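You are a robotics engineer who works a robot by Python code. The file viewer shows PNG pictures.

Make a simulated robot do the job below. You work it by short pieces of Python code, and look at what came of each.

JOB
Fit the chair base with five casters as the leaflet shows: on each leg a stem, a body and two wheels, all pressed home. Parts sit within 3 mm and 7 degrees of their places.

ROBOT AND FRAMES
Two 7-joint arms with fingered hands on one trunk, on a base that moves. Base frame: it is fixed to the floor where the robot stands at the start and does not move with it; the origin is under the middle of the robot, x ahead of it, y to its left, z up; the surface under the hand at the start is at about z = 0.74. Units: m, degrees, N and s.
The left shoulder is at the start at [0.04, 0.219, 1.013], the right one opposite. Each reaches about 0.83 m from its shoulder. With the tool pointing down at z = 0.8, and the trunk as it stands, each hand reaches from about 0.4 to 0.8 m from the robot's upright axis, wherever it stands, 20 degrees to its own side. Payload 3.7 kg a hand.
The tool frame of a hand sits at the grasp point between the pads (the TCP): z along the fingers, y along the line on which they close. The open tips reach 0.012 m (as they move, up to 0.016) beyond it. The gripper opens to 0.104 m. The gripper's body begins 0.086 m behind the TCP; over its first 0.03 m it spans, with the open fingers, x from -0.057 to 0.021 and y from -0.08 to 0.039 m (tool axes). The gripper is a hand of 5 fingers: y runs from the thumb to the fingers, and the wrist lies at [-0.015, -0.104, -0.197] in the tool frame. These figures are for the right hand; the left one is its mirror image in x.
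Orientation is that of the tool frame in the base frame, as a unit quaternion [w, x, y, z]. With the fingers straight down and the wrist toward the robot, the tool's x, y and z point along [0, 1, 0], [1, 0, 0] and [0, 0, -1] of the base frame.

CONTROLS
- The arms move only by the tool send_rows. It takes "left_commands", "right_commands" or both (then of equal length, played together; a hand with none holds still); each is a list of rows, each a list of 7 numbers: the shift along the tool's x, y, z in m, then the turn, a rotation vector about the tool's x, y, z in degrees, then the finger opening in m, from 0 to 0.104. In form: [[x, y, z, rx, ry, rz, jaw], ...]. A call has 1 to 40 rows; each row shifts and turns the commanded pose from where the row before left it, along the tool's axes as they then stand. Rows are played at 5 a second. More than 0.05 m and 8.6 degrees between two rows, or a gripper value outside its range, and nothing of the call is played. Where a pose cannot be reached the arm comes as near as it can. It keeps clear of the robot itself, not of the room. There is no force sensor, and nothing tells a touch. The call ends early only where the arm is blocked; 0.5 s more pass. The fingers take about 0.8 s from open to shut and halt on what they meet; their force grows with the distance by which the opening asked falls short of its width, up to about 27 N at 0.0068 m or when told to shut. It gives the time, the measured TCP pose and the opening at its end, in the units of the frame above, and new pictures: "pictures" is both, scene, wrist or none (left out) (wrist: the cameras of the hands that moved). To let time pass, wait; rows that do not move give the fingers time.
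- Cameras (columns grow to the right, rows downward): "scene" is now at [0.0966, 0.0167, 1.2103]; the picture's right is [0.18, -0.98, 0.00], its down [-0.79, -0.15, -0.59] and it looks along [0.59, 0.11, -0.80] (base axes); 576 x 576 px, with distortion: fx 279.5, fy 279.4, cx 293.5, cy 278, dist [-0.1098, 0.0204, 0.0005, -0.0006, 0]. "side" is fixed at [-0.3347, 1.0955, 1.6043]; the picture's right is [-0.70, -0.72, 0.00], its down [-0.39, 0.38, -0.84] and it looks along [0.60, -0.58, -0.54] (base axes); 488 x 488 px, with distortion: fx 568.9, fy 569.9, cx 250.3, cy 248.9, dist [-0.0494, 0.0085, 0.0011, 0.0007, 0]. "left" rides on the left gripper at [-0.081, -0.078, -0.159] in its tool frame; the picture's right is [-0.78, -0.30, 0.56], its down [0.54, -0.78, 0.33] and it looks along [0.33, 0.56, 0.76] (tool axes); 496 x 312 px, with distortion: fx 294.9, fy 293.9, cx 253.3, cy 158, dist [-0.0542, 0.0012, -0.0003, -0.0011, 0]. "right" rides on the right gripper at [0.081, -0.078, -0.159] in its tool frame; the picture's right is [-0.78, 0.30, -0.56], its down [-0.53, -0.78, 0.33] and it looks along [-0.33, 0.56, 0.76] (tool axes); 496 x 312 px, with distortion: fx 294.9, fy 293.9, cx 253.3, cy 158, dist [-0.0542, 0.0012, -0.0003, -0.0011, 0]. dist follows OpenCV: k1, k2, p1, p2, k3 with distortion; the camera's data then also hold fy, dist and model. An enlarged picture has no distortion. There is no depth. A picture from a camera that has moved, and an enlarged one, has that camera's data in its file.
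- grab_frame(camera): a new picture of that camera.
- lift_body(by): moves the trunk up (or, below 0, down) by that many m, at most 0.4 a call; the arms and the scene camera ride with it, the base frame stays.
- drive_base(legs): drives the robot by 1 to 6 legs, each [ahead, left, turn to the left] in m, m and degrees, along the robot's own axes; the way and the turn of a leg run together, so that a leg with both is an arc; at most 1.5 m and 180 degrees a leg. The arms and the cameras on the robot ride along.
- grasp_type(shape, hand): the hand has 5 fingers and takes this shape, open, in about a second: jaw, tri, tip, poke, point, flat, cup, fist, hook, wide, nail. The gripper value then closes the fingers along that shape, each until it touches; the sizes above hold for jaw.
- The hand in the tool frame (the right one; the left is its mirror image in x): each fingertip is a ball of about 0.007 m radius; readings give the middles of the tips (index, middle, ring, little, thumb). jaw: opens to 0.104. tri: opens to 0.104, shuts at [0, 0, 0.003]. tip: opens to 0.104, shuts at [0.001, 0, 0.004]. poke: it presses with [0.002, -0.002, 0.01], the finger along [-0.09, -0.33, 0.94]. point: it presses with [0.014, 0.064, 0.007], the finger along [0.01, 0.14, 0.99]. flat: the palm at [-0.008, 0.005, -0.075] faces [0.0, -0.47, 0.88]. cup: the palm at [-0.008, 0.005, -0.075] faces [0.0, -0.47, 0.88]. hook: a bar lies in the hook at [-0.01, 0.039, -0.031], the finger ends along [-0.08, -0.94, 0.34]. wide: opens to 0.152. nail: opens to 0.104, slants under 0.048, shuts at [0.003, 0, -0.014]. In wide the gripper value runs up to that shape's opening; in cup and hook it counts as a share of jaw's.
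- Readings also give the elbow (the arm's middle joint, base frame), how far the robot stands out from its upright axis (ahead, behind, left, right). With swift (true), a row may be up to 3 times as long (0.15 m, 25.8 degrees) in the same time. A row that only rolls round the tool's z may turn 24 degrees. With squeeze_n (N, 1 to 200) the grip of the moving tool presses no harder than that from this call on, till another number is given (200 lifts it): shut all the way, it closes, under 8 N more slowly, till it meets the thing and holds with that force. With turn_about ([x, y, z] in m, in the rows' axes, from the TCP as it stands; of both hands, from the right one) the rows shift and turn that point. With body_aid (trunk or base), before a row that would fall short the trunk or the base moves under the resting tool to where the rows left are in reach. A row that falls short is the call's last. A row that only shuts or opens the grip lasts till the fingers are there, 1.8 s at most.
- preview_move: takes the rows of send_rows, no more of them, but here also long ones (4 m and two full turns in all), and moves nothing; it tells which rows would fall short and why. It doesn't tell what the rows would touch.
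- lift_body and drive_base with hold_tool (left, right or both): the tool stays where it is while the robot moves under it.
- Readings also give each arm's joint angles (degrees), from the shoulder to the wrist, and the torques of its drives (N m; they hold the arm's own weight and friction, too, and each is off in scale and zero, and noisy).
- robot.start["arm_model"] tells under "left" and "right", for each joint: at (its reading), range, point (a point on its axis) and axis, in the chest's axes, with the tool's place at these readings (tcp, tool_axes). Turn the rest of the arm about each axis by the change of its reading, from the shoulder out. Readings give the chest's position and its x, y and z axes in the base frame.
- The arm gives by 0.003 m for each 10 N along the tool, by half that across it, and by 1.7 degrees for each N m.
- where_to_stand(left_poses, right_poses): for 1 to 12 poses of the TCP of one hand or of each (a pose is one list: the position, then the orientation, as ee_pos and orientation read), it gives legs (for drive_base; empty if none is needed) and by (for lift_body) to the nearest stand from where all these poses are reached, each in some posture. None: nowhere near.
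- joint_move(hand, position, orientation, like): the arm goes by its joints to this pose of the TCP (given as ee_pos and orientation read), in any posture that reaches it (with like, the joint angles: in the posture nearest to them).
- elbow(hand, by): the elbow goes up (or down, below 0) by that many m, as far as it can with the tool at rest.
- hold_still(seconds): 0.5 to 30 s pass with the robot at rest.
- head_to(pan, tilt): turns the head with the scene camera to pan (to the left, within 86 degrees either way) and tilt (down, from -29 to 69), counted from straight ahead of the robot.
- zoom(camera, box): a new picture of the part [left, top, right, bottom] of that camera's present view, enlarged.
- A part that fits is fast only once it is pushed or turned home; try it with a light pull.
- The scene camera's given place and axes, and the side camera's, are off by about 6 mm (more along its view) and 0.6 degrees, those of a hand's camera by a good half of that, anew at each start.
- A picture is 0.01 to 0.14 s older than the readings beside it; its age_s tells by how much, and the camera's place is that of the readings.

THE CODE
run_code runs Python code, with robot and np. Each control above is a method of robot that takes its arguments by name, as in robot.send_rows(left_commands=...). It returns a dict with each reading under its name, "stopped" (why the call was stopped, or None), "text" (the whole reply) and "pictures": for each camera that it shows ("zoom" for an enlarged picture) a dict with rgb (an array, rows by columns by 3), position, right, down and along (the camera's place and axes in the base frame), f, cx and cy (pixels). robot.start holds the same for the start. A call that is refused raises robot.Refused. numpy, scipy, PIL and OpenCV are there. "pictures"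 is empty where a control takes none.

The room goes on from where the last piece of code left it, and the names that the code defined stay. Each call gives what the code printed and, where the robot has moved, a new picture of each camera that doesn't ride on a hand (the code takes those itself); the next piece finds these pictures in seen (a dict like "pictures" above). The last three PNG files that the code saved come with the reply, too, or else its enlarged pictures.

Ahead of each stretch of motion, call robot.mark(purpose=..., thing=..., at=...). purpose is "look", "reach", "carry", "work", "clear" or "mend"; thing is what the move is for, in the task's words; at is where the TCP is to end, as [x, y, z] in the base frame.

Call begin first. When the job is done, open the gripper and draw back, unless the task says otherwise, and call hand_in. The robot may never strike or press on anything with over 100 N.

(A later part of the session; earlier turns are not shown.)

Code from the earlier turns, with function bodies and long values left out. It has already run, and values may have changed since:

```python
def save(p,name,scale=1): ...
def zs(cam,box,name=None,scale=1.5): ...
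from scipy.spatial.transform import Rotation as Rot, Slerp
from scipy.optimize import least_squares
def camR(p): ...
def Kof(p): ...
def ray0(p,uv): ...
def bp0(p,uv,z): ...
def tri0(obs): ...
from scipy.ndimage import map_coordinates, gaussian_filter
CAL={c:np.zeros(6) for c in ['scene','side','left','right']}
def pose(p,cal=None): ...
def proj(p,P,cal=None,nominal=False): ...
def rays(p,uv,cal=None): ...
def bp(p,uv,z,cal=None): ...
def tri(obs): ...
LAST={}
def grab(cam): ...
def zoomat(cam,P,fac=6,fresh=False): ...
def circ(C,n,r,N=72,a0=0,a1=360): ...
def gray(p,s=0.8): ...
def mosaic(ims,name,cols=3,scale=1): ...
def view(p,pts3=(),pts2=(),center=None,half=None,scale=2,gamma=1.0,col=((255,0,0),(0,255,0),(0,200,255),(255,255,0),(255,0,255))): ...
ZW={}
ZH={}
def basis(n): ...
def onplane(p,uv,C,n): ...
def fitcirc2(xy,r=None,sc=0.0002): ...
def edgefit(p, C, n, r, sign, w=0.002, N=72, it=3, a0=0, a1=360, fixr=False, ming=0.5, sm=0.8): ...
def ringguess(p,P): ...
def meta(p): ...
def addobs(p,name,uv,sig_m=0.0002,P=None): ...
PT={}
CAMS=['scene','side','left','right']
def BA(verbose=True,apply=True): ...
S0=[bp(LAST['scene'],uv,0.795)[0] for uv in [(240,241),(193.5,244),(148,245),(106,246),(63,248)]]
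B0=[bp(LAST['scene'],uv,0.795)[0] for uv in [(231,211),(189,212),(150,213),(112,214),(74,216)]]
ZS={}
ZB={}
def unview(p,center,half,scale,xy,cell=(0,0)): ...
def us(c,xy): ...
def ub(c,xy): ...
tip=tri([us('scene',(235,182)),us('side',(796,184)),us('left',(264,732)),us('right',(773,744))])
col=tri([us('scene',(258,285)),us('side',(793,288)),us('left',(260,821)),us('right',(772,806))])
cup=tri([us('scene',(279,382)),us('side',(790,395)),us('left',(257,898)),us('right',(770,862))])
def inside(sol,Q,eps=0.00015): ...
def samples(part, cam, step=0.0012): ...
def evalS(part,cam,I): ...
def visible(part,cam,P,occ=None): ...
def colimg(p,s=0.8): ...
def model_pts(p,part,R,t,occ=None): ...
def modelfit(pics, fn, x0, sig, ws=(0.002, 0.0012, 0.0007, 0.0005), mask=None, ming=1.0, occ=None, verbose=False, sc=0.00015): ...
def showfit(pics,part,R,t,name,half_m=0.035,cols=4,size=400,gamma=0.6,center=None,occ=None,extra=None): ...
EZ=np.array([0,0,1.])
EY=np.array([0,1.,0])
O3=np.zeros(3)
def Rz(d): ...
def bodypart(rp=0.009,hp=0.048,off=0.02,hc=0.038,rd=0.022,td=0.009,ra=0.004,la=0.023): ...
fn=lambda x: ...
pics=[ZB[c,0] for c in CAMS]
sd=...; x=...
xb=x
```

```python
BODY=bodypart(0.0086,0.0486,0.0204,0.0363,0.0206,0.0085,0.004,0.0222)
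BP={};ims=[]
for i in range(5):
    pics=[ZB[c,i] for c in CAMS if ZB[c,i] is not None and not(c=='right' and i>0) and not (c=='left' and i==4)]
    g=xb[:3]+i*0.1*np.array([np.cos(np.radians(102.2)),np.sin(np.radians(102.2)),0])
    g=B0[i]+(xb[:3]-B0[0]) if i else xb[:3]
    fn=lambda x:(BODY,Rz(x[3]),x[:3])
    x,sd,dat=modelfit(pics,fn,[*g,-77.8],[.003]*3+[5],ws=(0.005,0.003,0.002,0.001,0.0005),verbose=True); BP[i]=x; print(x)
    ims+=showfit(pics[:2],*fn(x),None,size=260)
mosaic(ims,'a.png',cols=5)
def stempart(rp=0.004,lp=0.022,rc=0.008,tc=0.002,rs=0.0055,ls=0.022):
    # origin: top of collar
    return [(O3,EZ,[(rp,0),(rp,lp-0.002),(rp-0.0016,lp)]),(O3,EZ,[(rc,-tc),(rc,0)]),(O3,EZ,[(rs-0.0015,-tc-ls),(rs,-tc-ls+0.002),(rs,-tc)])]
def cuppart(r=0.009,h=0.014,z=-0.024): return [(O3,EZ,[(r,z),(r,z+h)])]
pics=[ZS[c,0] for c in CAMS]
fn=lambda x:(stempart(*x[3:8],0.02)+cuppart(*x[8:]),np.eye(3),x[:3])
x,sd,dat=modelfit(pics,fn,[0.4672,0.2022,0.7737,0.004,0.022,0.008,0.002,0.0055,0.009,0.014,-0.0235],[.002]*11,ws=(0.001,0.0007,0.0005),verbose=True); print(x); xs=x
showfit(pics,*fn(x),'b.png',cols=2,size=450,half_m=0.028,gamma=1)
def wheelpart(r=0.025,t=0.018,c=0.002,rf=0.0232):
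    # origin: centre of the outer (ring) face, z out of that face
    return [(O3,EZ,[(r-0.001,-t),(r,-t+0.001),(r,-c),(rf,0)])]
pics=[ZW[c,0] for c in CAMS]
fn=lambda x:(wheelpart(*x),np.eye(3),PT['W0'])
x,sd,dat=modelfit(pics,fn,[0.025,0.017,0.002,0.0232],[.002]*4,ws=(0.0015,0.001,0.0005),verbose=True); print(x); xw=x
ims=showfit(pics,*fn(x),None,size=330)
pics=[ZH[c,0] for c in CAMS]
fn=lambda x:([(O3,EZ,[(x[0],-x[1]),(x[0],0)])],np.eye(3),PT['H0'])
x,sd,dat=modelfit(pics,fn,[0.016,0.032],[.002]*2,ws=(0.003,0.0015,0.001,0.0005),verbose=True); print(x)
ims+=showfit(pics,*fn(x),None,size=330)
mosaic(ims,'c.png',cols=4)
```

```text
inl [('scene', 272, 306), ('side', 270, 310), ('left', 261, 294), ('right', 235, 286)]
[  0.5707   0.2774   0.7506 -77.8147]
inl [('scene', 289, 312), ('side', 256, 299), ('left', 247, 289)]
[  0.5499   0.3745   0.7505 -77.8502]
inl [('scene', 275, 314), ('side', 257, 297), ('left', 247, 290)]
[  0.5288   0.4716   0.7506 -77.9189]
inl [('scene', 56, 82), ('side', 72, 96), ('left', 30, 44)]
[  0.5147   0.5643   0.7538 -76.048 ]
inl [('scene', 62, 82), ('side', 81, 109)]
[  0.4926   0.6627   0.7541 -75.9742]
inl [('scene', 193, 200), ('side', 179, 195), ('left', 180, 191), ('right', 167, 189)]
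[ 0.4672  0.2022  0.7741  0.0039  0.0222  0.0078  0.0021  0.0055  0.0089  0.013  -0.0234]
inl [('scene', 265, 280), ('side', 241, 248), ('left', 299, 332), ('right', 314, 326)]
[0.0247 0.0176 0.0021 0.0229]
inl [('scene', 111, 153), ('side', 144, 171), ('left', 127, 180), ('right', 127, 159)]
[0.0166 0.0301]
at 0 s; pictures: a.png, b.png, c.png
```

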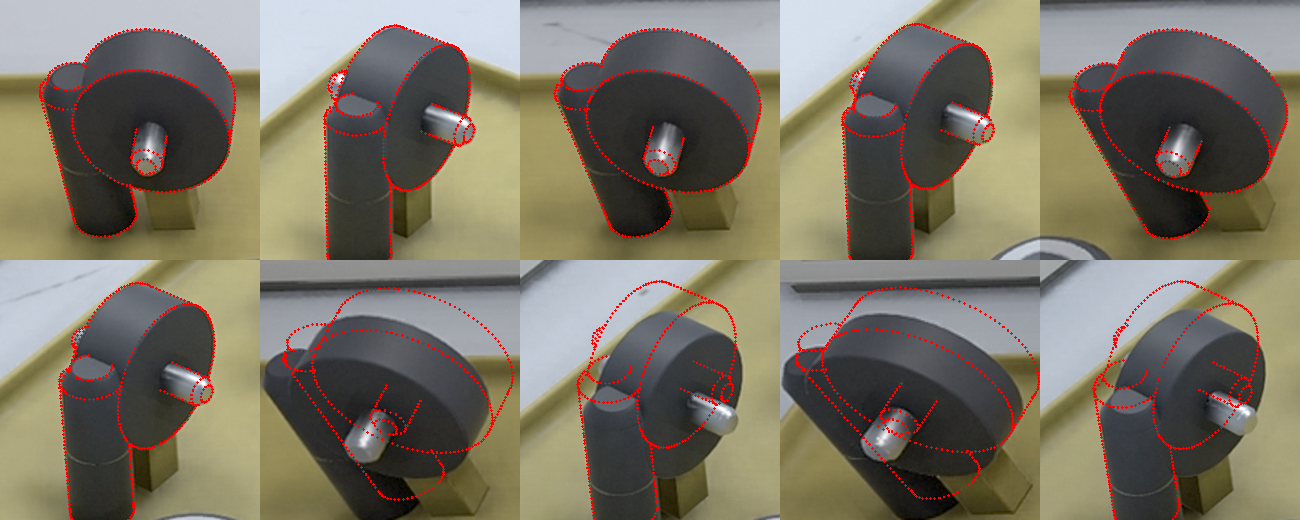

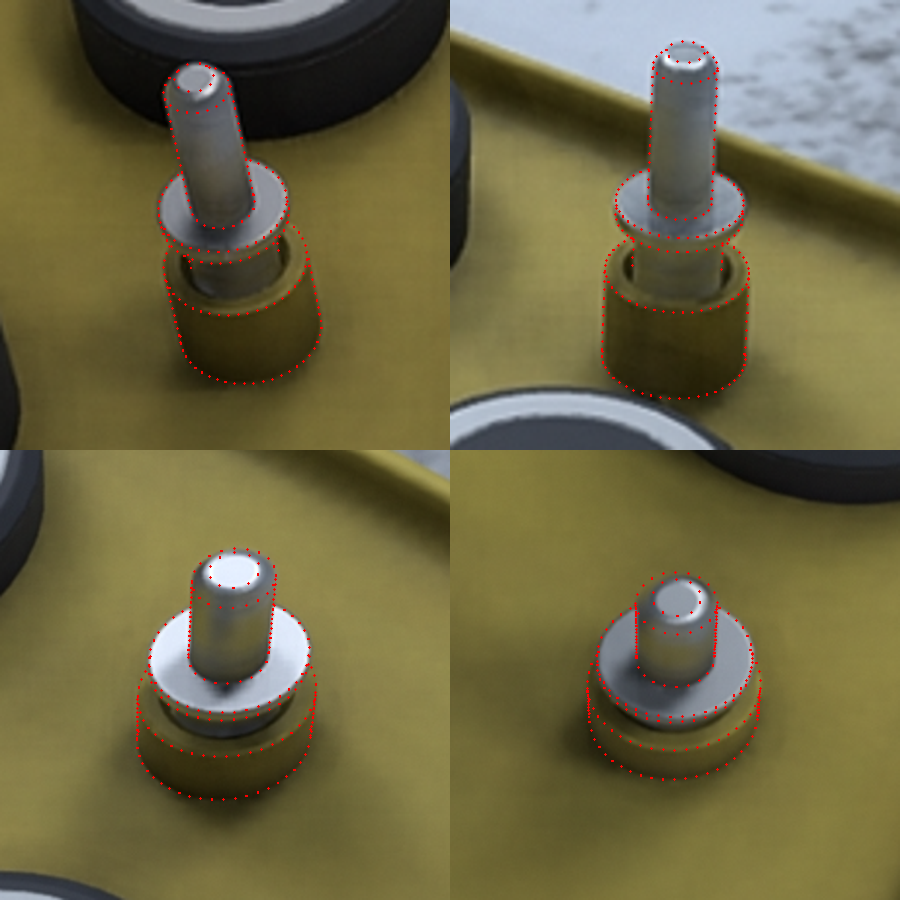

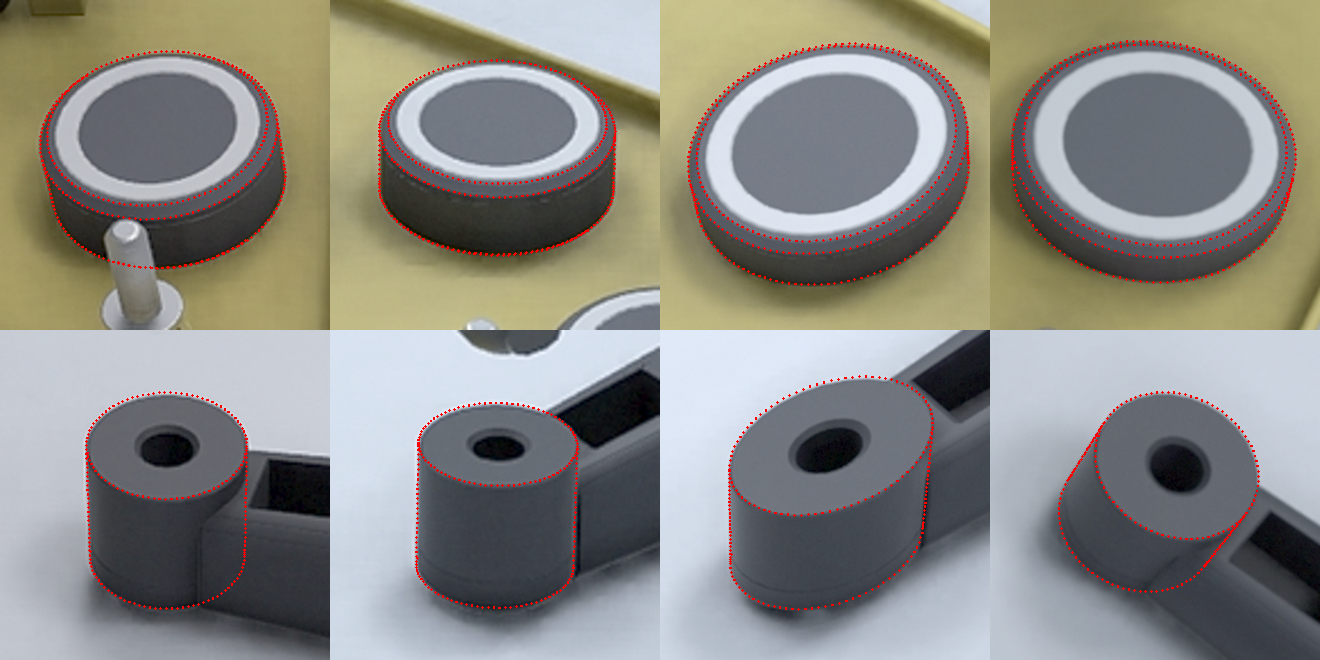

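```python
import time
for i in (3,4):
    pics=[ZB[c,i] for c in CAMS if ZB[c,i] is not None and c!='right' and not (c=='left' and i==4)]
    g=BP[0]+i*(BP[2]-BP[0])/2
    x,sd,dat=modelfit(pics,lambda x:(BODY,Rz(x[3]),x[:3]),g,[.003]*3+[5],verbose=True); BP[i]=x; print(x)
STEM=stempart(0.0039,0.0222,0.0078,0.0021,0.0055,0.021)
CUP=cuppart(0.0089,0.013,-0.0234)
WHEEL=wheelpart(0.0247,0.0173,0.0021,0.0229)
SP={};ims=[]
for i in range(5):
    pics=[ZS[c,i] for c in CAMS if ZS[c,i] is not None and not(c=='right' and i>0) and not (c=='left' and i==4)]
    g=xs[:3]+i*(BP[2]-BP[0])[:3]/2
    x,sd,dat=modelfit(pics,lambda x:(STEM+CUP,np.eye(3),x),g,[.003]*3,ws=(0.003,0.002,0.001,0.0005),verbose=True); SP[i]=x; print(x)
    ims+=showfit(pics[:2],STEM+CUP,np.eye(3),x,None,size=200,gamma=1)
mosaic(ims,'a.png',cols=5)
Sc=LAST['scene']
print('table',bp(Sc,[(0,355),(300,352),(570,342),(575,255),(500,154),(205,151),(0,237)],0.748))
print('tray',bp(Sc,[(23,286),(257,282),(262,205)],0.756))
print('leaflet',bp(Sc,[(63,204),(205,197),(215,161)],0.748))
zs('side',[244,150,488,488],'b.png',1.8)
```

```text
inl [('scene', 260, 291), ('side', 276, 304), ('left', 260, 301)]
[  0.5078   0.5686   0.7505 -77.9777]
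inl [('scene', 266, 303), ('side', 269, 304)]
[  0.4868   0.6658   0.7505 -77.939 ]
inl [('scene', 194, 201), ('side', 178, 195), ('left', 182, 194), ('right', 164, 188)]
[0.4672 0.2022 0.7741]
inl [('scene', 176, 202), ('side', 187, 203), ('left', 172, 188)]
[0.4462 0.2994 0.774 ]
inl [('scene', 172, 200), ('side', 194, 205), ('left', 178, 193)]
[0.4252 0.3965 0.774 ]
inl [('scene', 179, 202), ('side', 187, 200), ('left', 174, 193)]
[0.4042 0.4936 0.7741]
inl [('scene', 181, 205), ('side', 185, 198)]
[0.3832 0.5907 0.774 ]
table [[ 0.1457  0.5976  0.748 ]
 [ 0.2728  0.0389  0.748 ]
 [ 0.3759 -0.4821  0.748 ]
 [ 0.63   -0.6003  0.748 ]
 [ 1.0996 -0.5367  0.748 ]
 [ 0.8884  0.4632  0.748 ]
 [ 0.4191  0.8763  0.748 ]]
tray [[0.2916 0.6628 0.756 ]
 [0.3996 0.1495 0.756 ]
 [0.637  0.2009 0.756 ]]
leaflet [[0.5675 0.7795 0.748 ]
 [0.6539 0.3665 0.748 ]
 [0.8333 0.4064 0.748 ]]
at 0 s; pictures: a.png, b.png
```

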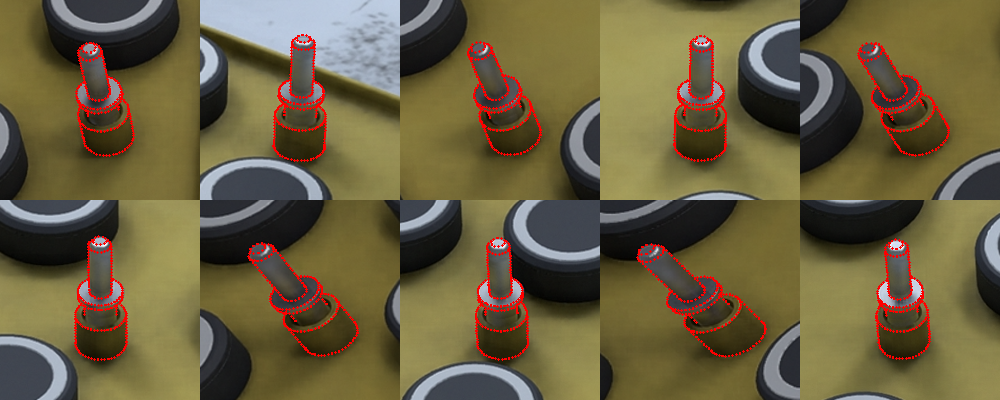

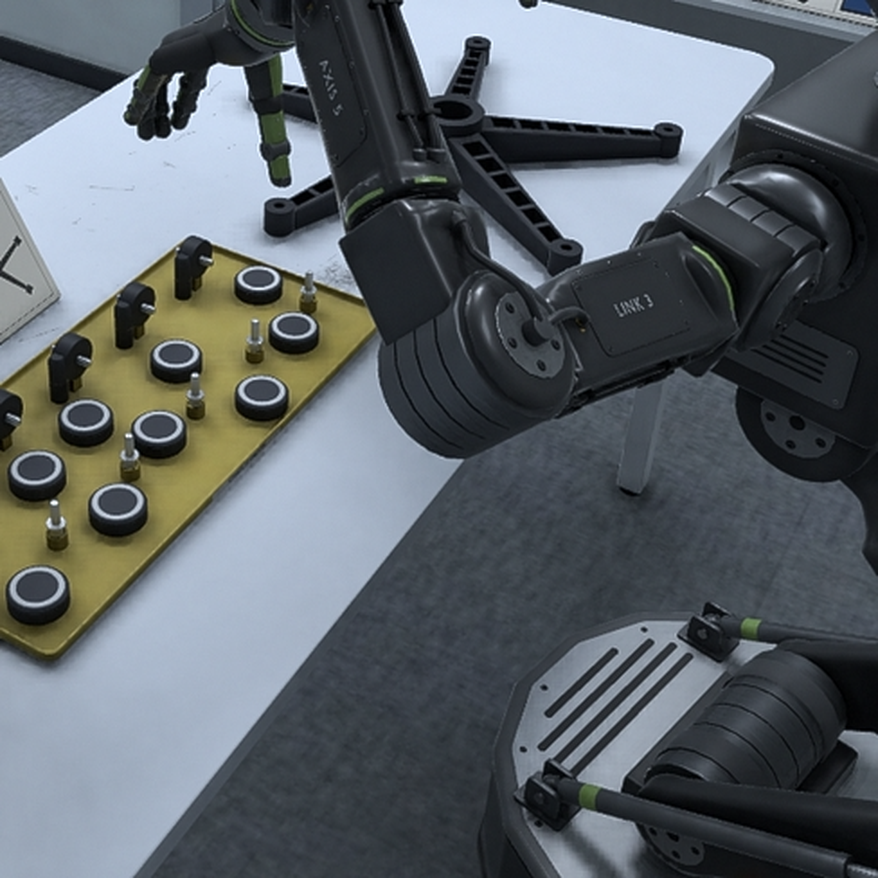

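```python
AM=robot.start['arm_model']
def rodr(ax,th):
    x,y,z=ax; c,s=np.cos(th),np.sin(th); C=1-c
    return np.array([[c+x*x*C,x*y*C-z*s,x*z*C+y*s],[y*x*C+z*s,c+y*y*C,y*z*C-x*s],[z*x*C-y*s,z*y*C+x*s,c+z*z*C]])
ARM={}
for h in('left','right'):
    m=AM[h]; ax=np.array(m['axis']); ax/=np.linalg.norm(ax,axis=1)[:,None]
    U,_,Vt=np.linalg.svd(np.array(m['tool_axes']).T)
    ARM[h]=dict(at=np.array(m['at']),rng=np.array(m['range']),pt=np.array(m['point']),ax=ax,tcp=np.array(m['tcp']),R=U@Vt)
def fk(h,q,full=False):
    m=ARM[h]; R=np.eye(3); t=np.zeros(3); pts=[];axs=[]
    for k in range(7):
        pts.append(R@m['pt'][k]+t); axs.append(R@m['ax'][k])
        Rk=rodr(m['ax'][k],np.radians(q[k]-m['at'][k])); t=t+R@(m['pt'][k]-Rk@m['pt'][k]); R=R@Rk
    if full: return R@m['tcp']+t,R@m['R'],np.array(pts),np.array(axs)
    return R@m['tcp']+t,R@m['R']
def logR(R):
    v=np.array([R[2,1]-R[1,2],R[0,2]-R[2,0],R[1,0]-R[0,1]])/2; s=np.linalg.norm(v); c=(np.trace(R)-1)/2
    if s<1e-6: return v if c>0 else Rot.from_matrix(R).as_rotvec()
    return v/s*np.arctan2(s,c)
def ik(h,P,R,q0,it=40,center=0.0):
    m=ARM[h]; q=np.array(q0,float); lo,hi=m['rng'].T; mid=(lo+hi)/2; half=(hi-lo)/2
    for i in range(it):
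        p,Rc,pts,axs=fk(h,q,True); e=np.r_[P-p,0.25*logR(R@Rc.T)]
        J=np.r_[np.cross(axs,p-pts).T,0.25*axs.T]
        w=np.ones(7)
        for rep in range(2):
            Jw=J*w; Ji=w[:,None]*(Jw.T@np.linalg.inv(Jw@Jw.T+1e-4*np.eye(6))); dq=Ji@e
            if center and i<it-8:
                g=-center*((q-mid)/half)**7; dq+=(np.eye(7)-Ji@J)@g
            bad=((q<=lo+1e-6)&(dq<0))|((q>=hi-1e-6)&(dq>0))
            if not bad.any(): break
            w[bad]=0
        n=np.abs(dq).max(); 
        if n>0.4: dq*=0.4/n
        q=np.clip(q+np.degrees(dq),lo,hi)
        if not center and np.linalg.norm(e)<1e-4: break
    p,Rc=fk(h,q); return q,np.linalg.norm(np.r_[P-p,0.25*logR(R@Rc.T)])
def tochest(stand,P,R):
    x,y,hd,z=stand; Rc=Rz(hd); return Rc.T@(np.array(P)-[x,y,z]),Rc.T@R
def Rdown(yaw,lean=0):
    # tool z down, tool y toward yaw; lean>0 tips the fingers toward +y
    y=np.array([np.cos(np.radians(yaw)),np.sin(np.radians(yaw)),0]); z=-EZ; R=np.c_[np.cross(y,z),y,z]
    return R@Rot.from_euler('x',-lean,degrees=True).as_matrix()
def margin(h,q): m=ARM[h]['rng']; return np.minimum(q-m[:,0],m[:,1]-q).min()
rng_=np.random.default_rng(0)
SEEDS={'left':[[10,100,30,108,100,-89,23],[40,50,60,90,60,-60,30],[60,30,40,90,30,-50,0],[100,30,80,90,90,-90,90]],
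       'right':[[10,100,-30,108,-100,89,-23],[40,50,-60,90,-60,60,-30],[60,30,-40,90,-30,50,0],[100,30,-80,90,-90,90,-90]]}
def bestik(h,stand,P,R,seeds=None):
    Pc,Rc=tochest(stand,P,R); best=None
    for s in seeds or SEEDS[h]:
        q,e=ik(h,Pc,Rc,s,it=30,center=0.5)
        sc=margin(h,q) if e<0.002 else -e*1000
        if best is None or sc>best[0]: best=(sc,q)
    return best
st=robot.start
print(fk('left',st['left_joint angles'])[0]+st['chest position'],st['left_ee_pos'])
t0=time.time()
stand=(0,0,0,1.011)
for h in('left','right'):
  for nm,P in [('S0',SP[0]),('S4',SP[4]),('B0',BP[0][:3]+[0,0,.04]),('B4',BP[4][:3]+[0,0,.04])]+[('H%d'%i,PT['H%d'%i]+[0,0,.01]) for i in range(5)]:
    print(h,nm,' '.join('%4d'%bestik(h,stand,P,Rdown(y))[0] for y in range(-150,151,30)))
print(time.time()-t0)
```

```text
[0.3691 0.4149 1.0574] [0.3706, 0.4176, 1.0566]
left S0  -13   21   30   36   26   20   17   16  -25  -59  -94
left S4    2   -3    6   27   40   38   39   29   23   23   25
left B0  -20    5   21   36   43   32   18   11    5    0   -2
left B4  -95 -116 -105  -67  -24   43   47   36   33   27  -43
left H0  -91   -8   29   39   34   25    9    3   -5  -14  -55
left H1 -372 -222 -193 -162 -126 -116 -153 -215 -258 -275 -286
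left H2 -474 -265 -279 -170 -171 -308 -234 -470 -482 -312 -525
left H3 -125  -77  -53  -57 -118 -186 -184 -163 -228 -301 -343
left H4   26   34   24   14   11   16   16    4   -6  -38 -231
right S0  -95  -98 -118  -86  -56    5   14   18   15    2  -39
right S4 -388 -396 -503 -430 -397 -432 -330 -280 -334 -348 -353
right B0 -185 -195 -198 -142 -122  -87  -63  -41  -58  -94 -133
right B4 -465 -499 -547 -442 -495 -509 -400 -449 -427 -403 -398
right H0 -128 -102  -79  -44    1   14   22   22   -2  -53  -95
right H1 -234 -205 -165 -113  -80  -74  -96 -127 -159 -203 -228
right H2 -111  -78  -28   30   46   43   -2  -54  -97 -132 -145
right H3    8    9   10   13    8   11   14   33   36   21   13
right H4   20   18   19   20   13    4    2    7    5   30   37
11.41085171699524
at 0 s; pictures: none, as the robot has not moved
```

```python
robot.mark(purpose='reach',thing='stem',at=[float(v) for v in SP[4]+[0,0,0.012]])
r=robot.grasp_type(shape='tri',hand='left'); print(r['text'])
ST=r
for c in CAL: grab(c)
P=np.array(r['left_ee_pos'])
save(zoomat('side',P+[0,0,0.05],4),'a.png',1.8); save(LAST['left'],'b.png',2)
```

```text
time_s: 0.9
left_ee_pos: [0.3703, 0.4175, 1.0564]
left_orientation: [0.001, 0.707, 0.707, -0.001]
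left_finger_gap: 0.1021
left_shape: tri
left_fingertips: [[-0.0079, 0.0585, 0.0026], [0.0096, 0.059, 0.0044], [0.025, -0.0082, -0.0495], [0.0362, -0.0092, -0.0546], [-0.0001, -0.0592, 0.0016]]
left_joint angles: [10.5, 101.5, 29.7, 108.0, 100.6, -89.4, 23.4]
left_joint torques: [5.7, 9.87, 5.88, -0.96, -0.48, 0.8, 0.11]
left_elbow: [0.0416, 0.5294, 1.0861]
right_ee_pos: [0.424, 0.0345, 1.0647]
right_orientation: [0.0, 0.706, 0.708, -0.001]
right_finger_gap: 0.1036
right_shape: jaw
right_fingertips: [[0.0054, 0.058, 0.0032], [-0.0118, 0.0592, 0.0037], [-0.0278, 0.0593, 0.0003], [-0.0436, 0.0571, -0.0197], [-0.0001, -0.0594, 0.0021]]
right_joint angles: [121.5, 11.4, -77.5, 94.4, -94.6, 101.7, -98.1]
right_joint torques: [14.7, 1.82, 6.44, -3.79, -0.77, 0.03, 0.3]
right_elbow: [0.3055, -0.2605, 1.1802]
trunk travel left (down, up): [-0.25, 0.221]
robot x, y, heading: [-0.0013, 0.0009, 0.0]
stands out: [0.5, 0.419, 0.599, 0.321]
chest position: [0.0005, 0.0022, 1.0113]
chest axes: [[1.0, 0.0, -0.0005], [0.0, 1.0, -0.002], [0.0005, 0.002, 1.0]]
head pan, tilt: [10.6, 53.4]
at 1 s; pictures: scene, side, a.png, b.png
```

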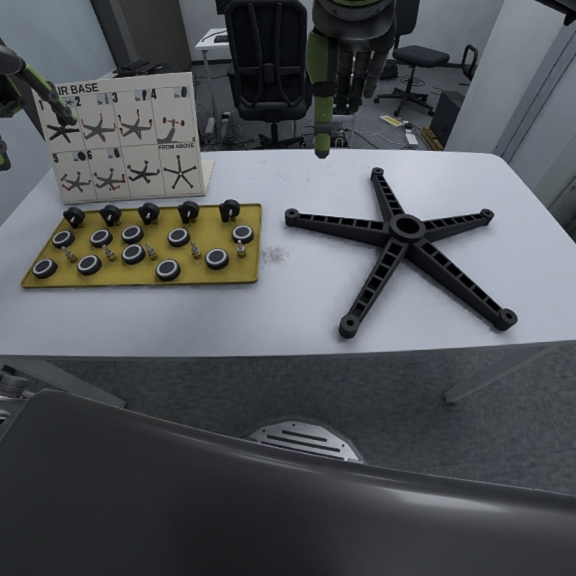

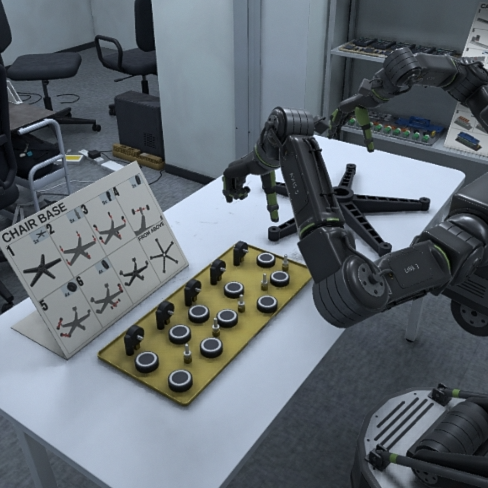

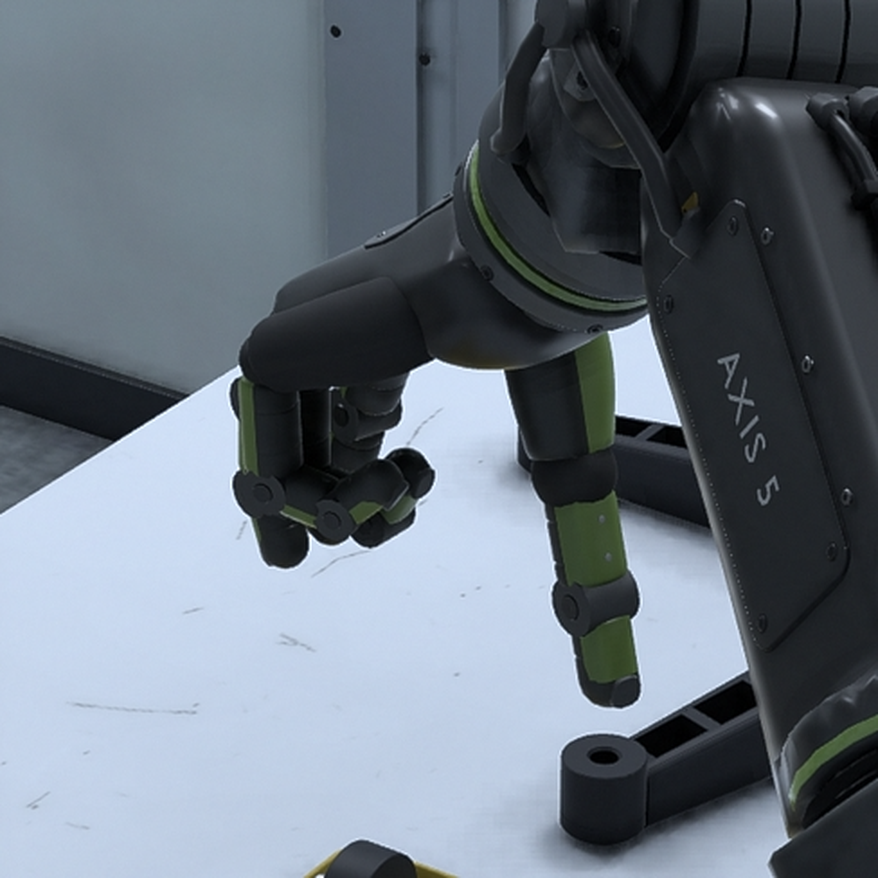

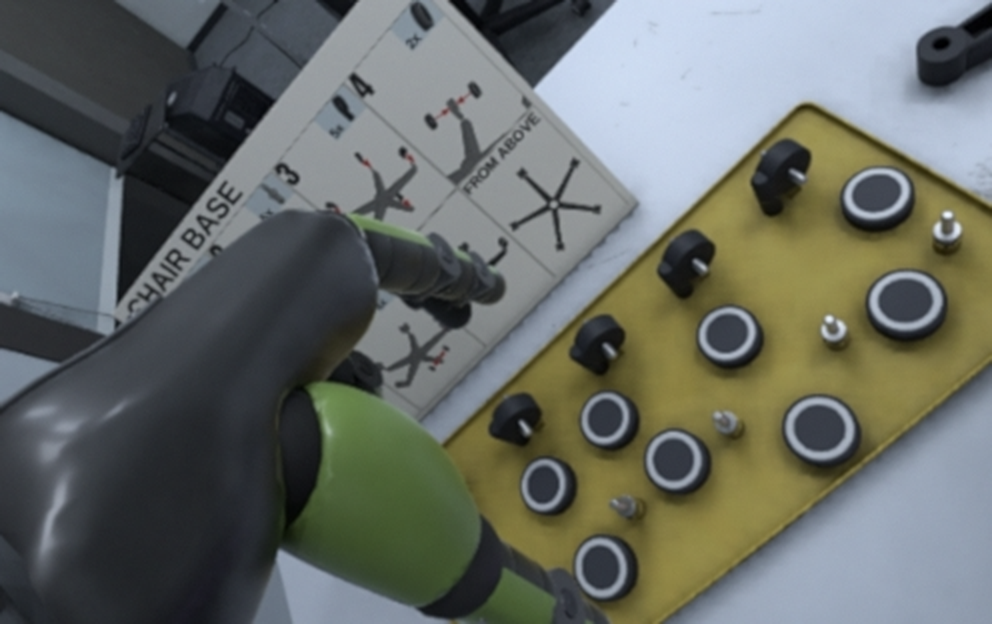

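```python
TA=12.2
def T2W(u,v,z=0): return Rz(TA)@np.array([u,v,z])
def standT(u,v,h,z=1.011): p=T2W(u,v); return (p[0],p[1],h+TA,z)
HC=np.mean([PT['H%d'%i] for i in range(5)],0); LEG=[np.degrees(np.arctan2(*(PT['H%d'%i]-HC)[1::-1])) for i in range(5)]
def quat(R): q=Rot.from_matrix(R).as_quat(); q=np.r_[q[3],q[:3]]; return [float(v) for v in q]
def Rq(q): return Rot.from_quat([q[1],q[2],q[3],q[0]]).as_matrix()
def bestyaw(h,stand,P,yaws,lean=0):
    r=[(bestik(h,stand,P,Rdown(y,lean),SEEDS[h][1::2])[0],y) for y in yaws]; return max(r)
t0=time.time()
for sd_ in [(0.06,0.0,0),(0.08,0.05,0),(0.08,0.1,0),(0.07,0.0,10),(0.07,-0.05,15)]:
    s=standT(*sd_); out=[]
    for h,nm,P,ys in [('right','S0',SP[0],(30,60)),('right','S2',SP[2],(45,70)),('right','H1',PT['H1'],(0,15)),('right','H2',PT['H2'],(-20,10)),('right','H3',PT['H3'],(-30,30,60)),
                   ('left','S3',SP[3],(-20,20)),('left','S4',SP[4],(0,40)),('left','H0',PT['H0'],(-20,-50)),('left','H4',PT['H4'],(-30,-60,-90))]:
        b=bestyaw(h,s,P+[0,0,0.012],ys); out.append('%s %d@%d'%(nm,b[0],b[1]))
    print(sd_,out)
    out=[]
    for h,nm,P,y in [('right','B0a',BP[0][:3],12),('right','B1a',BP[1][:3],12),('right','B1b',BP[1][:3],102),('right','H2a',PT['H2'],30),('right','H3a',PT['H3'],-42),('right','H3b',PT['H3'],48),
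                   ('left','B2-',BP[2][:3],-78),('left','B3-',BP[3][:3],-78),('left','B3+',BP[3][:3],102),('left','B4+',BP[4][:3],102),('left','B4a',BP[4][:3],12),('left','H0+',PT['H0'],84),('left','H0-',PT['H0'],-96),('left','H4b',PT['H4'],-24),('left','H4a',PT['H4'],-114)]:
        out.append('%s %d'%(nm,bestik(h,s,P+[0,0,0.045],Rdown(y))[0]))
    print('    ',out)
print(time.time()-t0)
r=robot.preview_move(left_commands=[[0.1,0.05,0.2,0,0,0,0.03]]); print(r['text']); print(r.keys())
```

```text
(0.06, 0.0, 0) ['S0 36@60', 'S2 0@70', 'H1 32@0', 'H2 44@-20', 'H3 14@60', 'S3 39@-20', 'S4 40@0', 'H0 37@-50', 'H4 23@-90']
     ['B0a 10', 'B1a -74', 'B1b -31', 'H2a 14', 'H3a -34', 'H3b 11', 'B2- 17', 'B3- -19', 'B3+ 17', 'B4+ 27', 'B4a 46', 'H0+ 11', 'H0- 27', 'H4b 12', 'H4a 31']
(0.08, 0.05, 0) ['S0 30@60', 'S2 11@70', 'H1 31@0', 'H2 37@-20', 'H3 14@60', 'S3 28@-20', 'S4 35@0', 'H0 32@-50', 'H4 24@-90']
     ['B0a 21', 'B1a 1', 'B1b 4', 'H2a 17', 'H3a -16', 'H3b 20', 'B2- 23', 'B3- 15', 'B3+ 10', 'B4+ 22', 'B4a 47', 'H0+ 2', 'H0- 27', 'H4b 12', 'H4a 22']
(0.08, 0.1, 0) ['S0 25@60', 'S2 20@70', 'H1 22@0', 'H2 26@-20', 'H3 16@60', 'S3 22@-20', 'S4 27@0', 'H0 25@-50', 'H4 16@-90']
     ['B0a 30', 'B1a 12', 'B1b 17', 'H2a 9', 'H3a 4', 'H3b 18', 'B2- 25', 'B3- 19', 'B3+ 7', 'B4+ 15', 'B4a 45', 'H0+ -21', 'H0- 17', 'H4b 4', 'H4a 14']
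(0.07, 0.0, 10) ['S0 30@30', 'S2 13@70', 'H1 43@0', 'H2 43@-20', 'H3 4@60', 'S3 42@-20', 'S4 44@0', 'H0 26@-20', 'H4 24@-90']
     ['B0a 24', 'B1a 4', 'B1b 10', 'H2a 37', 'H3a -53', 'H3b 13', 'B2- 17', 'B3- -39', 'B3+ 15', 'B4+ 23', 'B4a 45', 'H0+ -3', 'H0- 14', 'H4b 16', 'H4a 21']
(0.07, -0.05, 15) ['S0 35@30', 'S2 10@70', 'H1 45@0', 'H2 38@-20', 'H3 0@60', 'S3 39@-20', 'S4 41@0', 'H0 26@-20', 'H4 25@-90']
     ['B0a 22', 'B1a -3', 'B1b 0', 'H2a 39', 'H3a -86', 'H3b 3', 'B2- -32', 'B3- -85', 'B3+ 17', 'B4+ 5', 'B4a 21', 'H0+ 0', 'H0- 10', 'H4b 9', 'H4a 13']
8.140966653823853
every row is in reach
left fingertips at the last pose, as now bent (base frame): [[0.477, 0.508, 0.854], [0.478, 0.525, 0.853], [0.411, 0.541, 0.907], [0.409, 0.552, 0.912], [0.36, 0.516, 0.855]]
dict_keys(['stopped', 'text', 'every row is in reach', 'left fingertips at the last pose, as now bent (base frame)', 'pictures'])
at 1 s; pictures: scene, side
```

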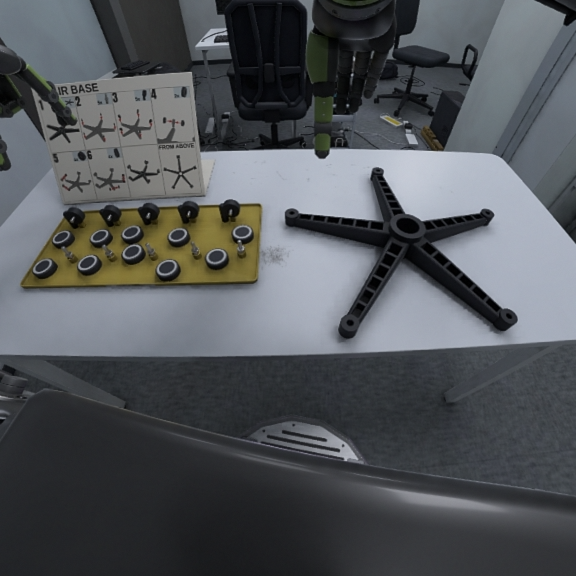

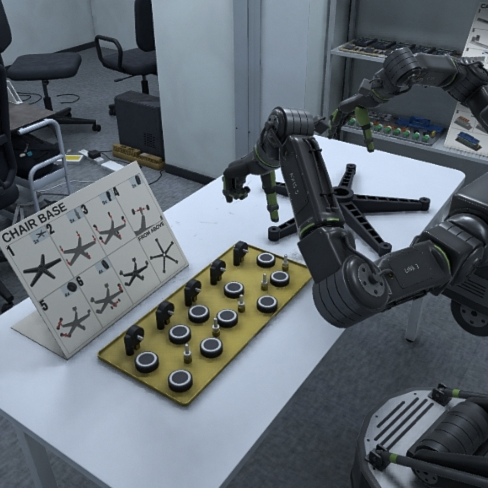

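```python
def curstand(s=None):
    s=s or ST; x,y,h=s['robot x, y, heading']; return (x,y,h,s['chest position'][2])
def asif(stand,P,R):
    Pc,Rc=tochest(stand,P,R); x,y,h,z=curstand(); return Rz(h)@Pc+[x,y,z],Rz(h)@Rc
def wts(h,stand,poses):
    L=[]
    for P,R in poses:
        p,r=asif(stand,P,R); L.append([float(v) for v in p]+quat(r))
    r=robot.where_to_stand(**{h+'_poses':L}); return r
s=standT(0.08,0.075,3); print(s)
t0=time.time()
r=wts('right',s,[(SP[2]+[0,0,.012],Rdown(70))]); print(r,time.time()-t0)
for h,nm,P,ys in [('right','S0',SP[0],(30,60)),('right','S2',SP[2],(55,)),('right','H1',PT['H1'],(10,)),('right','H2',PT['H2'],(-10,)),('right','H3',PT['H3'],(-30,10,48)),('right','H4',PT['H4'],(20,66,110)),
                   ('left','S3',SP[3],(-20,20)),('left','S4',SP[4],(0,)),('left','H0',PT['H0'],(-30,)),('left','H4',PT['H4'],(-30,-60,-90))]:
    for y in ys:
        r=wts(h,s,[(P+[0,0,0.012],Rdown(y)),(P+[0,0,0.06],Rdown(y))]); print(h,nm,y,r.get('legs'),r.get('by'))
for h,nm,P,y in [('right','B0a',BP[0][:3],12),('right','B1a',BP[1][:3],12),('right','B1b',BP[1][:3],102),('right','B0b',BP[0][:3],102),('right','H2a',PT['H2'],30),('right','H3a',PT['H3'],-42),('right','H3b',PT['H3'],48),
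                   ('left','B2-',BP[2][:3],-78),('left','B3-',BP[3][:3],-78),('left','B3+',BP[3][:3],102),('left','B4+',BP[4][:3],102),('left','B4a',BP[4][:3],12),('left','H0+',PT['H0'],84),('left','H0-',PT['H0'],-96),('left','H4b',PT['H4'],-24),('left','H4a',PT['H4'],-114)]:
    r=wts(h,s,[(P+[0,0,0.04],Rdown(y)),(P+[0,0,0.08],Rdown(y))]); print(h,nm,y,r.get('legs'),r.get('by'))
```

```text
(np.float64(0.06234391180873353), np.float64(0.09021217578788829), 15.2, 1.011)
{'stopped': None, 'text': 'legs: []\nby: 0.0', 'legs': [], 'by': 0.0, 'pictures': {}} 0.29311084747314453
right S0 30 [] 0.0
right S0 60 [] 0.0
right S2 55 [] 0.0
right H1 10 [[0.075, 0.0, 0.0]] 0.0
right H2 -10 [[0.075, 0.0, 0.0]] 0.0
right H3 -30 [] 0.0
right H3 10 [] 0.0
right H3 48 [] 0.0
right H4 20 [[-0.15, 0.0, 0.0]] 0.0
right H4 66 [] -0.2
right H4 110 [] -0.1
left S3 -20 [] 0.0
left S3 20 [] 0.0
left S4 0 [] 0.0
left H0 -30 [] 0.0
left H4 -30 [] 0.0
left H4 -60 [] 0.0
left H4 -90 [] 0.0
right B0a 12 [] 0.0
right B1a 12 [[0.075, 0.0, 0.0]] 0.0
right B1b 102 [[0.075, 0.075, 0.0]] 0.0
right B0b 102 [[0.075, 0.0, 0.0]] 0.0
right H2a 30 [[0.075, -0.075, 0.0]] 0.0
right H3a -42 [] -0.1
right H3b 48 [] 0.0
left B2- -78 [[0.075, 0.0, 0.0]] 0.0
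left B3- -78 [[0.075, 0.075, 0.0]] 0.0
left B3+ 102 [] 0.0
left B4+ 102 [[0.075, 0.0, 0.0]] 0.0
left B4a 12 [] 0.0
left H0+ 84 [[0.075, -0.15, 0.0]] 0.1
left H0- -96 [[0.15, 0.0, 0.0]] 0.0
left H4b -24 [] 0.0
left H4a -114 [] 0.0
at 1 s; pictures: scene, side
```

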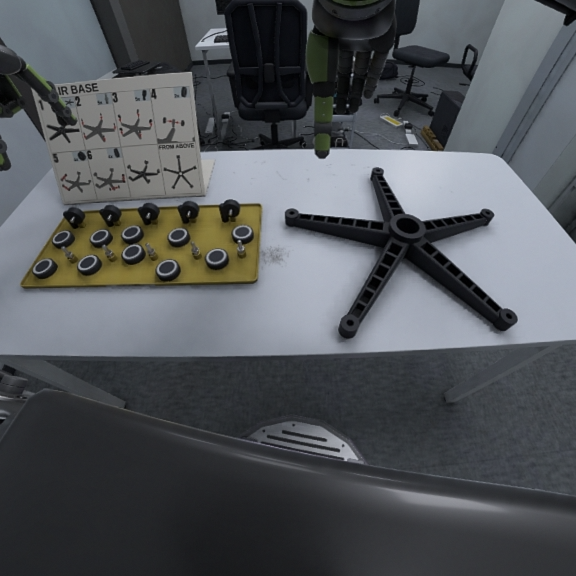

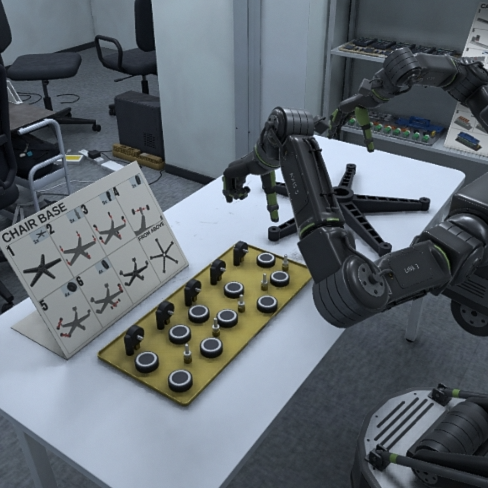

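```python
def Rv(v): return Rot.from_rotvec(v).as_matrix()
def meas(h,s=None):
    s=s or ST; return np.array(s[h+'_ee_pos'],float),Rq(s[h+'_orientation'])
CMD={h:[*meas(h,robot.start),0.104] for h in('left','right')}
def dense(start,wps):
    # wps: dict(P,R,jaw,v (m per row),r (blend radius in m at this waypoint))
    P0,R0,j0=start; nodes=[(np.array(P0),R0,j0,0.0)]; vs=[]
    for w in wps:
        P=np.array(w.get('P',nodes[-1][0]),float); R=w.get('R',nodes[-1][1]); j=w.get('jaw',nodes[-1][2])
        nodes.append((P,R,j,w.get('r',0.03))); vs.append((w.get('v',0.04),w.get('w',7.5)))
    def seg(k,f):
        a,b=nodes[k],nodes[k+1]
        return a[0]+(b[0]-a[0])*f, a[1]@Rv(logR(a[1].T@b[1])*f), a[2]+(b[2]-a[2])*f
    n=len(nodes)-1; L=[max(np.linalg.norm(nodes[k+1][0]-nodes[k][0]),1e-6) for k in range(n)]
    fa=[0]+[min(0.45,nodes[k][3]/L[k],0.45*L[k-1]/L[k]) for k in range(1,n)]
    fb=[min(0.45,nodes[k+1][3]/L[k],0.45*L[k+1]/L[k]) for k in range(n-1)]+[0]
    out=[]
    def mix(a,b,t): return a[0]+(b[0]-a[0])*t,a[1]@Rv(logR(a[1].T@b[1])*t),a[2]+(b[2]-a[2])*t
    for k in range(n):
        for f in np.linspace(fa[k],1-fb[k],30,endpoint=(k==n-1)): out.append((*seg(k,f),*vs[k]))
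        if k<n-1 and fb[k]>0:
            A=seg(k,1-fb[k]);B=nodes[k+1][:3];C=seg(k+1,fa[k+1])
            for t in np.linspace(0,1,14,endpoint=False):
                out.append((*mix(mix(A,B,t),mix(B,C,t),t),vs[k][0]*(1-t)+vs[k+1][0]*t,vs[k][1]*(1-t)+vs[k+1][1]*t))
    return out
def timing(d,acc=0.014):
    ds=np.array([max(np.linalg.norm(b[0]-a[0]),np.degrees(np.linalg.norm(logR(a[1].T@b[1])))/b[4]*0.04,abs(b[2]-a[2])*0.5,1e-7) for a,b in zip(d[:-1],d[1:])])
    lim=np.array([ds[k]/max(np.linalg.norm(b[0]-a[0])/b[3],np.degrees(np.linalg.norm(logR(a[1].T@b[1])))/b[4],abs(b[2]-a[2])/0.02,1e-9) for k,(a,b) in enumerate(zip(d[:-1],d[1:]))])
    v=np.r_[0,np.minimum(lim[:-1],lim[1:]),0]
    for k in range(1,len(v)): v[k]=min(v[k],np.sqrt(v[k-1]**2+2*acc*ds[k-1]))
    for k in range(len(v)-2,-1,-1): v[k]=min(v[k],np.sqrt(v[k+1]**2+2*acc*ds[k]))
    return np.r_[0,np.cumsum(2*ds/np.maximum(v[:-1]+v[1:],1e-9))]
def resample(d,t,N):
    out=[]
    for tt in np.linspace(0,t[-1],N+1)[1:]:
        k=min(np.searchsorted(t,tt,side='right')-1,len(t)-2); f=(tt-t[k])/max(t[k+1]-t[k],1e-12); a,b=d[k],d[k+1]
        out.append((a[0]+(b[0]-a[0])*f,a[1]@Rv(logR(a[1].T@b[1])*f),a[2]+(b[2]-a[2])*f))
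    return out
def torows(start,poses):
    P,R=start[:2]; rows=[]
    for p,r,j in poses:
        rows.append([float(v) for v in np.r_[R.T@(p-P),np.degrees(logR(R.T@r)),np.clip(j,0,0.104)]]); P,R=p,r
    return rows
def plan(start,wps,N=None):
    d=dense(start,wps); t=timing(d); return resample(d,t,N or max(1,int(np.ceil(t[-1]))))
def prev(h,wps,stand=None,start=None):
    if stand is not None:
        w2=[]
        for w in wps:
            p,r=asif(stand,w['P'],w['R']); w2.append({**w,'P':p,'R':r})
        wps=w2
    start=start or CMD[h]
    d=dense(start,wps); t=timing(d); N=min(int(np.ceil(t[-1])),40)
    rows=torows(start,resample(d,t,N))
    r=robot.preview_move(**{h+'_commands':rows}); return '%d rows: '%np.ceil(t[-1])+r['text'].split('\n'+h+' fingertips')[0]
def wp(P,R,**k): return dict(P=np.array(P,float),R=R,**k)
up=lambda P,z:np.array(P[:3])+[0,0,z]
for s in [standT(0.08,0.075,3),standT(0.09,0.06,3)]:
  for si,y1,hi,y2 in [(0,45,1,15),(2,60,3,30),(1,50,2,-5)]:
    print(si,hi,prev('right',[wp(up(SP[si],0.08),Rdown(y1)),wp(up(SP[si],0.01),Rdown(y1),r=0),wp(up(SP[si],0.08),Rdown(y1)),wp(up(PT['H%d'%hi],0.07),Rdown(y2)),wp(up(PT['H%d'%hi],0.01),Rdown(y2))],s))
  for si,y1,hi,y2 in [(0,12,2,30),(1,102,3,48),(1,12,3,-42)]:
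    print('B',si,hi,prev('right',[wp(up(BP[si],0.1),Rdown(y1)),wp(up(BP[si],0.04),Rdown(y1),r=0),wp(up(BP[si],0.1),Rdown(y1)),wp(up(PT['H%d'%hi],0.09),Rdown(y2)),wp(up(PT['H%d'%hi],0.04),Rdown(y2))],s))
```

```text
0 1 25 rows: every row is in reach
2 3 33 rows: right hand would fall short: row 20, 21, 22, 23, 24, 25, 26, 27, 28, 29, 31, 32 (row 20: joint 4 at its end (1 is at the shoulder); short by 0.027 m and 1.0 degrees; another posture of the arm reaches the last pose; with body_aid the robot looks for a place from which the rows are in reach)
1 2 31 rows: every row is in reach
B 0 2 30 rows: right hand would fall short: row 24, 25, 26, 27, 28 (row 24: joint 7 at its end (1 is at the shoulder); short by 0.039 m and 2.0 degrees; another posture of the arm reaches the last pose; with body_aid the robot looks for a place from which the rows are in reach)
B 1 3 37 rows: right hand would fall short: row 11, 12, 13, 14, 24, 25, 26, 27, 28, 29, 30, 31, 32, 33, 34, 35, 36, 37 (row 11: joint 7 at its end (1 is at the shoulder); short by 0.023 m and 7.0 degrees; another posture of the arm reaches the last pose; with body_aid the robot looks for a place from which the rows are in reach)
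B 1 3 32 rows: right hand would fall short: row 22, 23, 24, 25, 26, 27, 28, 29, 30, 32 (row 22: joint 4 at its end (1 is at the shoulder); short by 0.021 m and 1.0 degrees; the last pose is in reach with the trunk moved by -0.05 m; with body_aid the robot looks for a place from which the rows are in reach)
0 1 25 rows: every row is in reach
2 3 33 rows: right hand would fall short: row 20, 21, 22, 23, 24, 25, 26, 27, 28, 29, 30, 31, 33 (row 20: joint 4 at its end (1 is at the shoulder); short by 0.029 m and 1.0 degrees; another posture of the arm reaches the last pose; with body_aid the robot looks for a place from which the rows are in reach)
1 2 31 rows: every row is in reach
B 0 2 30 rows: right hand would fall short: row 24, 25, 26, 27, 28 (row 24: joint 7 at its end (1 is at the shoulder); short by 0.025 m and 1.0 degrees; another posture of the arm reaches the last pose; with body_aid the robot looks for a place from which the rows are in reach)
B 1 3 37 rows: right hand would fall short: row 11, 12, 13, 14, 24, 25, 26, 27, 28, 29, 30, 31, 32, 33, 34, 35, 36, 37 (row 11: joint 7 at its end (1 is at the shoulder); short by 0.02 m and 6.0 degrees; another posture of the arm reaches the last pose; with body_aid the robot looks for a place from which the rows are in reach)
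B 1 3 32 rows: right hand would fall short: row 22, 23, 24, 25, 26, 27, 28, 29, 30, 32 (row 22: joint 4 at its end (1 is at the shoulder); short by 0.03 m and 2.0 degrees; the last pose is in reach with the trunk moved by -0.1 m; with body_aid the robot looks for a place from which the rows are in reach)
at 1 s; pictures: scene, side
```

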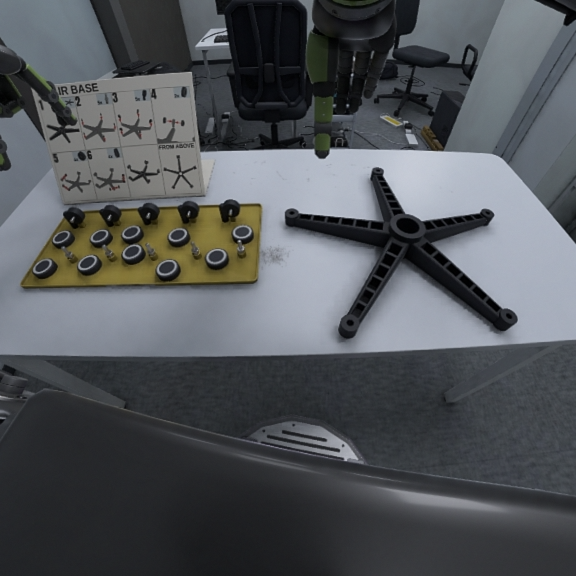

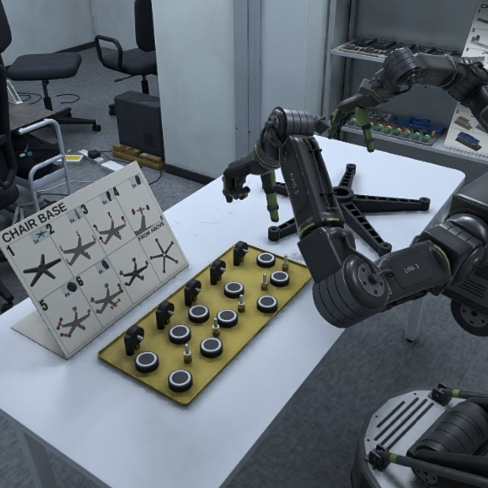

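```python
def leg_to(target):
    x,y,h,_=curstand(); d=Rz(h).T@np.array([target[0]-x,target[1]-y,0]); th=np.radians(target[2]-h)
    V=np.eye(2) if abs(th)<1e-6 else np.array([[np.sin(th),-(1-np.cos(th))],[1-np.cos(th),np.sin(th)]])/th
    a=np.linalg.solve(V,d[:2]); return [float(a[0]),float(a[1]),float(np.degrees(th))]
def brief(r,hs=('left','right')):
    print('t',r['time_s'],'stopped',r['stopped'],'base',r['robot x, y, heading'],'chest',r['chest position'])
    for h in hs:
        P,R=meas(h,r); print(h,P,'err mm',np.round((P-CMD[h][0])*1000,1),'deg',np.round(np.degrees(logR(R@CMD[h][1].T)),2),'gap',r[h+'_finger_gap'],'q',r[h+'_joint angles'],'elbow',r[h+'_elbow'])
def fl(P): return [float(v) for v in P]
s=standT(0.085,0.07,3); leg=leg_to(s); print(s,leg)
robot.mark(purpose='reach',thing='stem',at=fl(up(SP[0],0.012)))
ST=robot.drive_base(legs=[leg]); print(ST['text'])
ST=robot.grasp_type(shape='tri',hand='right')
for h in CMD: CMD[h][:2]=meas(h)
brief(ST); print(ST['right_fingertips'])
LAST.clear()
```

```text
(np.float64(0.06828761526244095), np.float64(0.08638172029873477), 15.2, 1.011) [0.08051773605000356, 0.0757493386069348, 15.2]
time_s: 2.8
left_ee_pos: [0.3135, 0.586, 1.0551]
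left_orientation: [0.001, 0.604, 0.797, -0.001]
left_finger_gap: 0.1021
left_shape: tri
left_fingertips: [[-0.0079, 0.0585, 0.0026], [0.0096, 0.059, 0.0044], [0.0246, -0.0075, -0.0537], [0.0358, -0.0083, -0.0608], [0.0004, -0.06, 0.0021]]
left_joint angles: [10.5, 101.5, 29.7, 108.0, 100.6, -89.3, 23.4]
left_joint torques: [4.99, 10.28, 6.29, -0.82, -0.47, 0.82, 0.17]
left_elbow: [-0.029, 0.6049, 1.0897]
right_ee_pos: [0.4698, 0.2329, 1.0654]
right_orientation: [-0.001, 0.605, 0.796, -0.002]
right_finger_gap: 0.1036
right_shape: jaw
right_fingertips: [[0.0054, 0.058, 0.0032], [-0.0118, 0.0592, 0.0037], [-0.0278, 0.0593, 0.0003], [-0.0436, 0.0571, -0.0197], [-0.0001, -0.0594, 0.0021]]
right_joint angles: [121.5, 11.5, -77.5, 94.5, -94.6, 101.7, -98.1]
right_joint torques: [14.41, 2.01, 6.53, -3.55, -0.77, -0.01, 0.35]
right_elbow: [0.4402, -0.0846, 1.181]
trunk travel left (down, up): [-0.25, 0.221]
robot x, y, heading: [0.0719, 0.0893, 15.2]
stands out: [0.5, 0.419, 0.599, 0.321]
chest position: [0.0697, 0.0879, 1.0126]
chest axes: [[0.9633, 0.2685, -0.0005], [-0.2685, 0.9633, -0.0019], [-0.0001, 0.002, 1.0]]
head pan, tilt: [10.6, 53.4]
t 3.7 stopped None base [0.0719, 0.0892, 15.2] chest [0.0697, 0.088, 1.0126]
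left [0.3134 0.5862 1.055 ] err mm [0. 0. 0.] deg [0. 0. 0.] gap 0.1021 q [10.5, 101.5, 29.7, 108.0, 100.6, -89.4, 23.4] elbow [-0.029, 0.6049, 1.0897]
right [0.4697 0.2331 1.0654] err mm [0. 0. 0.] deg [0. 0. 0.] gap 0.1019 q [121.5, 11.4, -77.5, 94.4, -94.6, 101.7, -98.0] elbow [0.4402, -0.0846, 1.181]
[[0.0088, 0.0578, 0.0027], [-0.0088, 0.0593, 0.0037], [-0.0243, -0.0072, -0.0518], [-0.0374, -0.009, -0.0563], [-0.0001, -0.0594, 0.0021]]
at 4 s; pictures: scene, side
```

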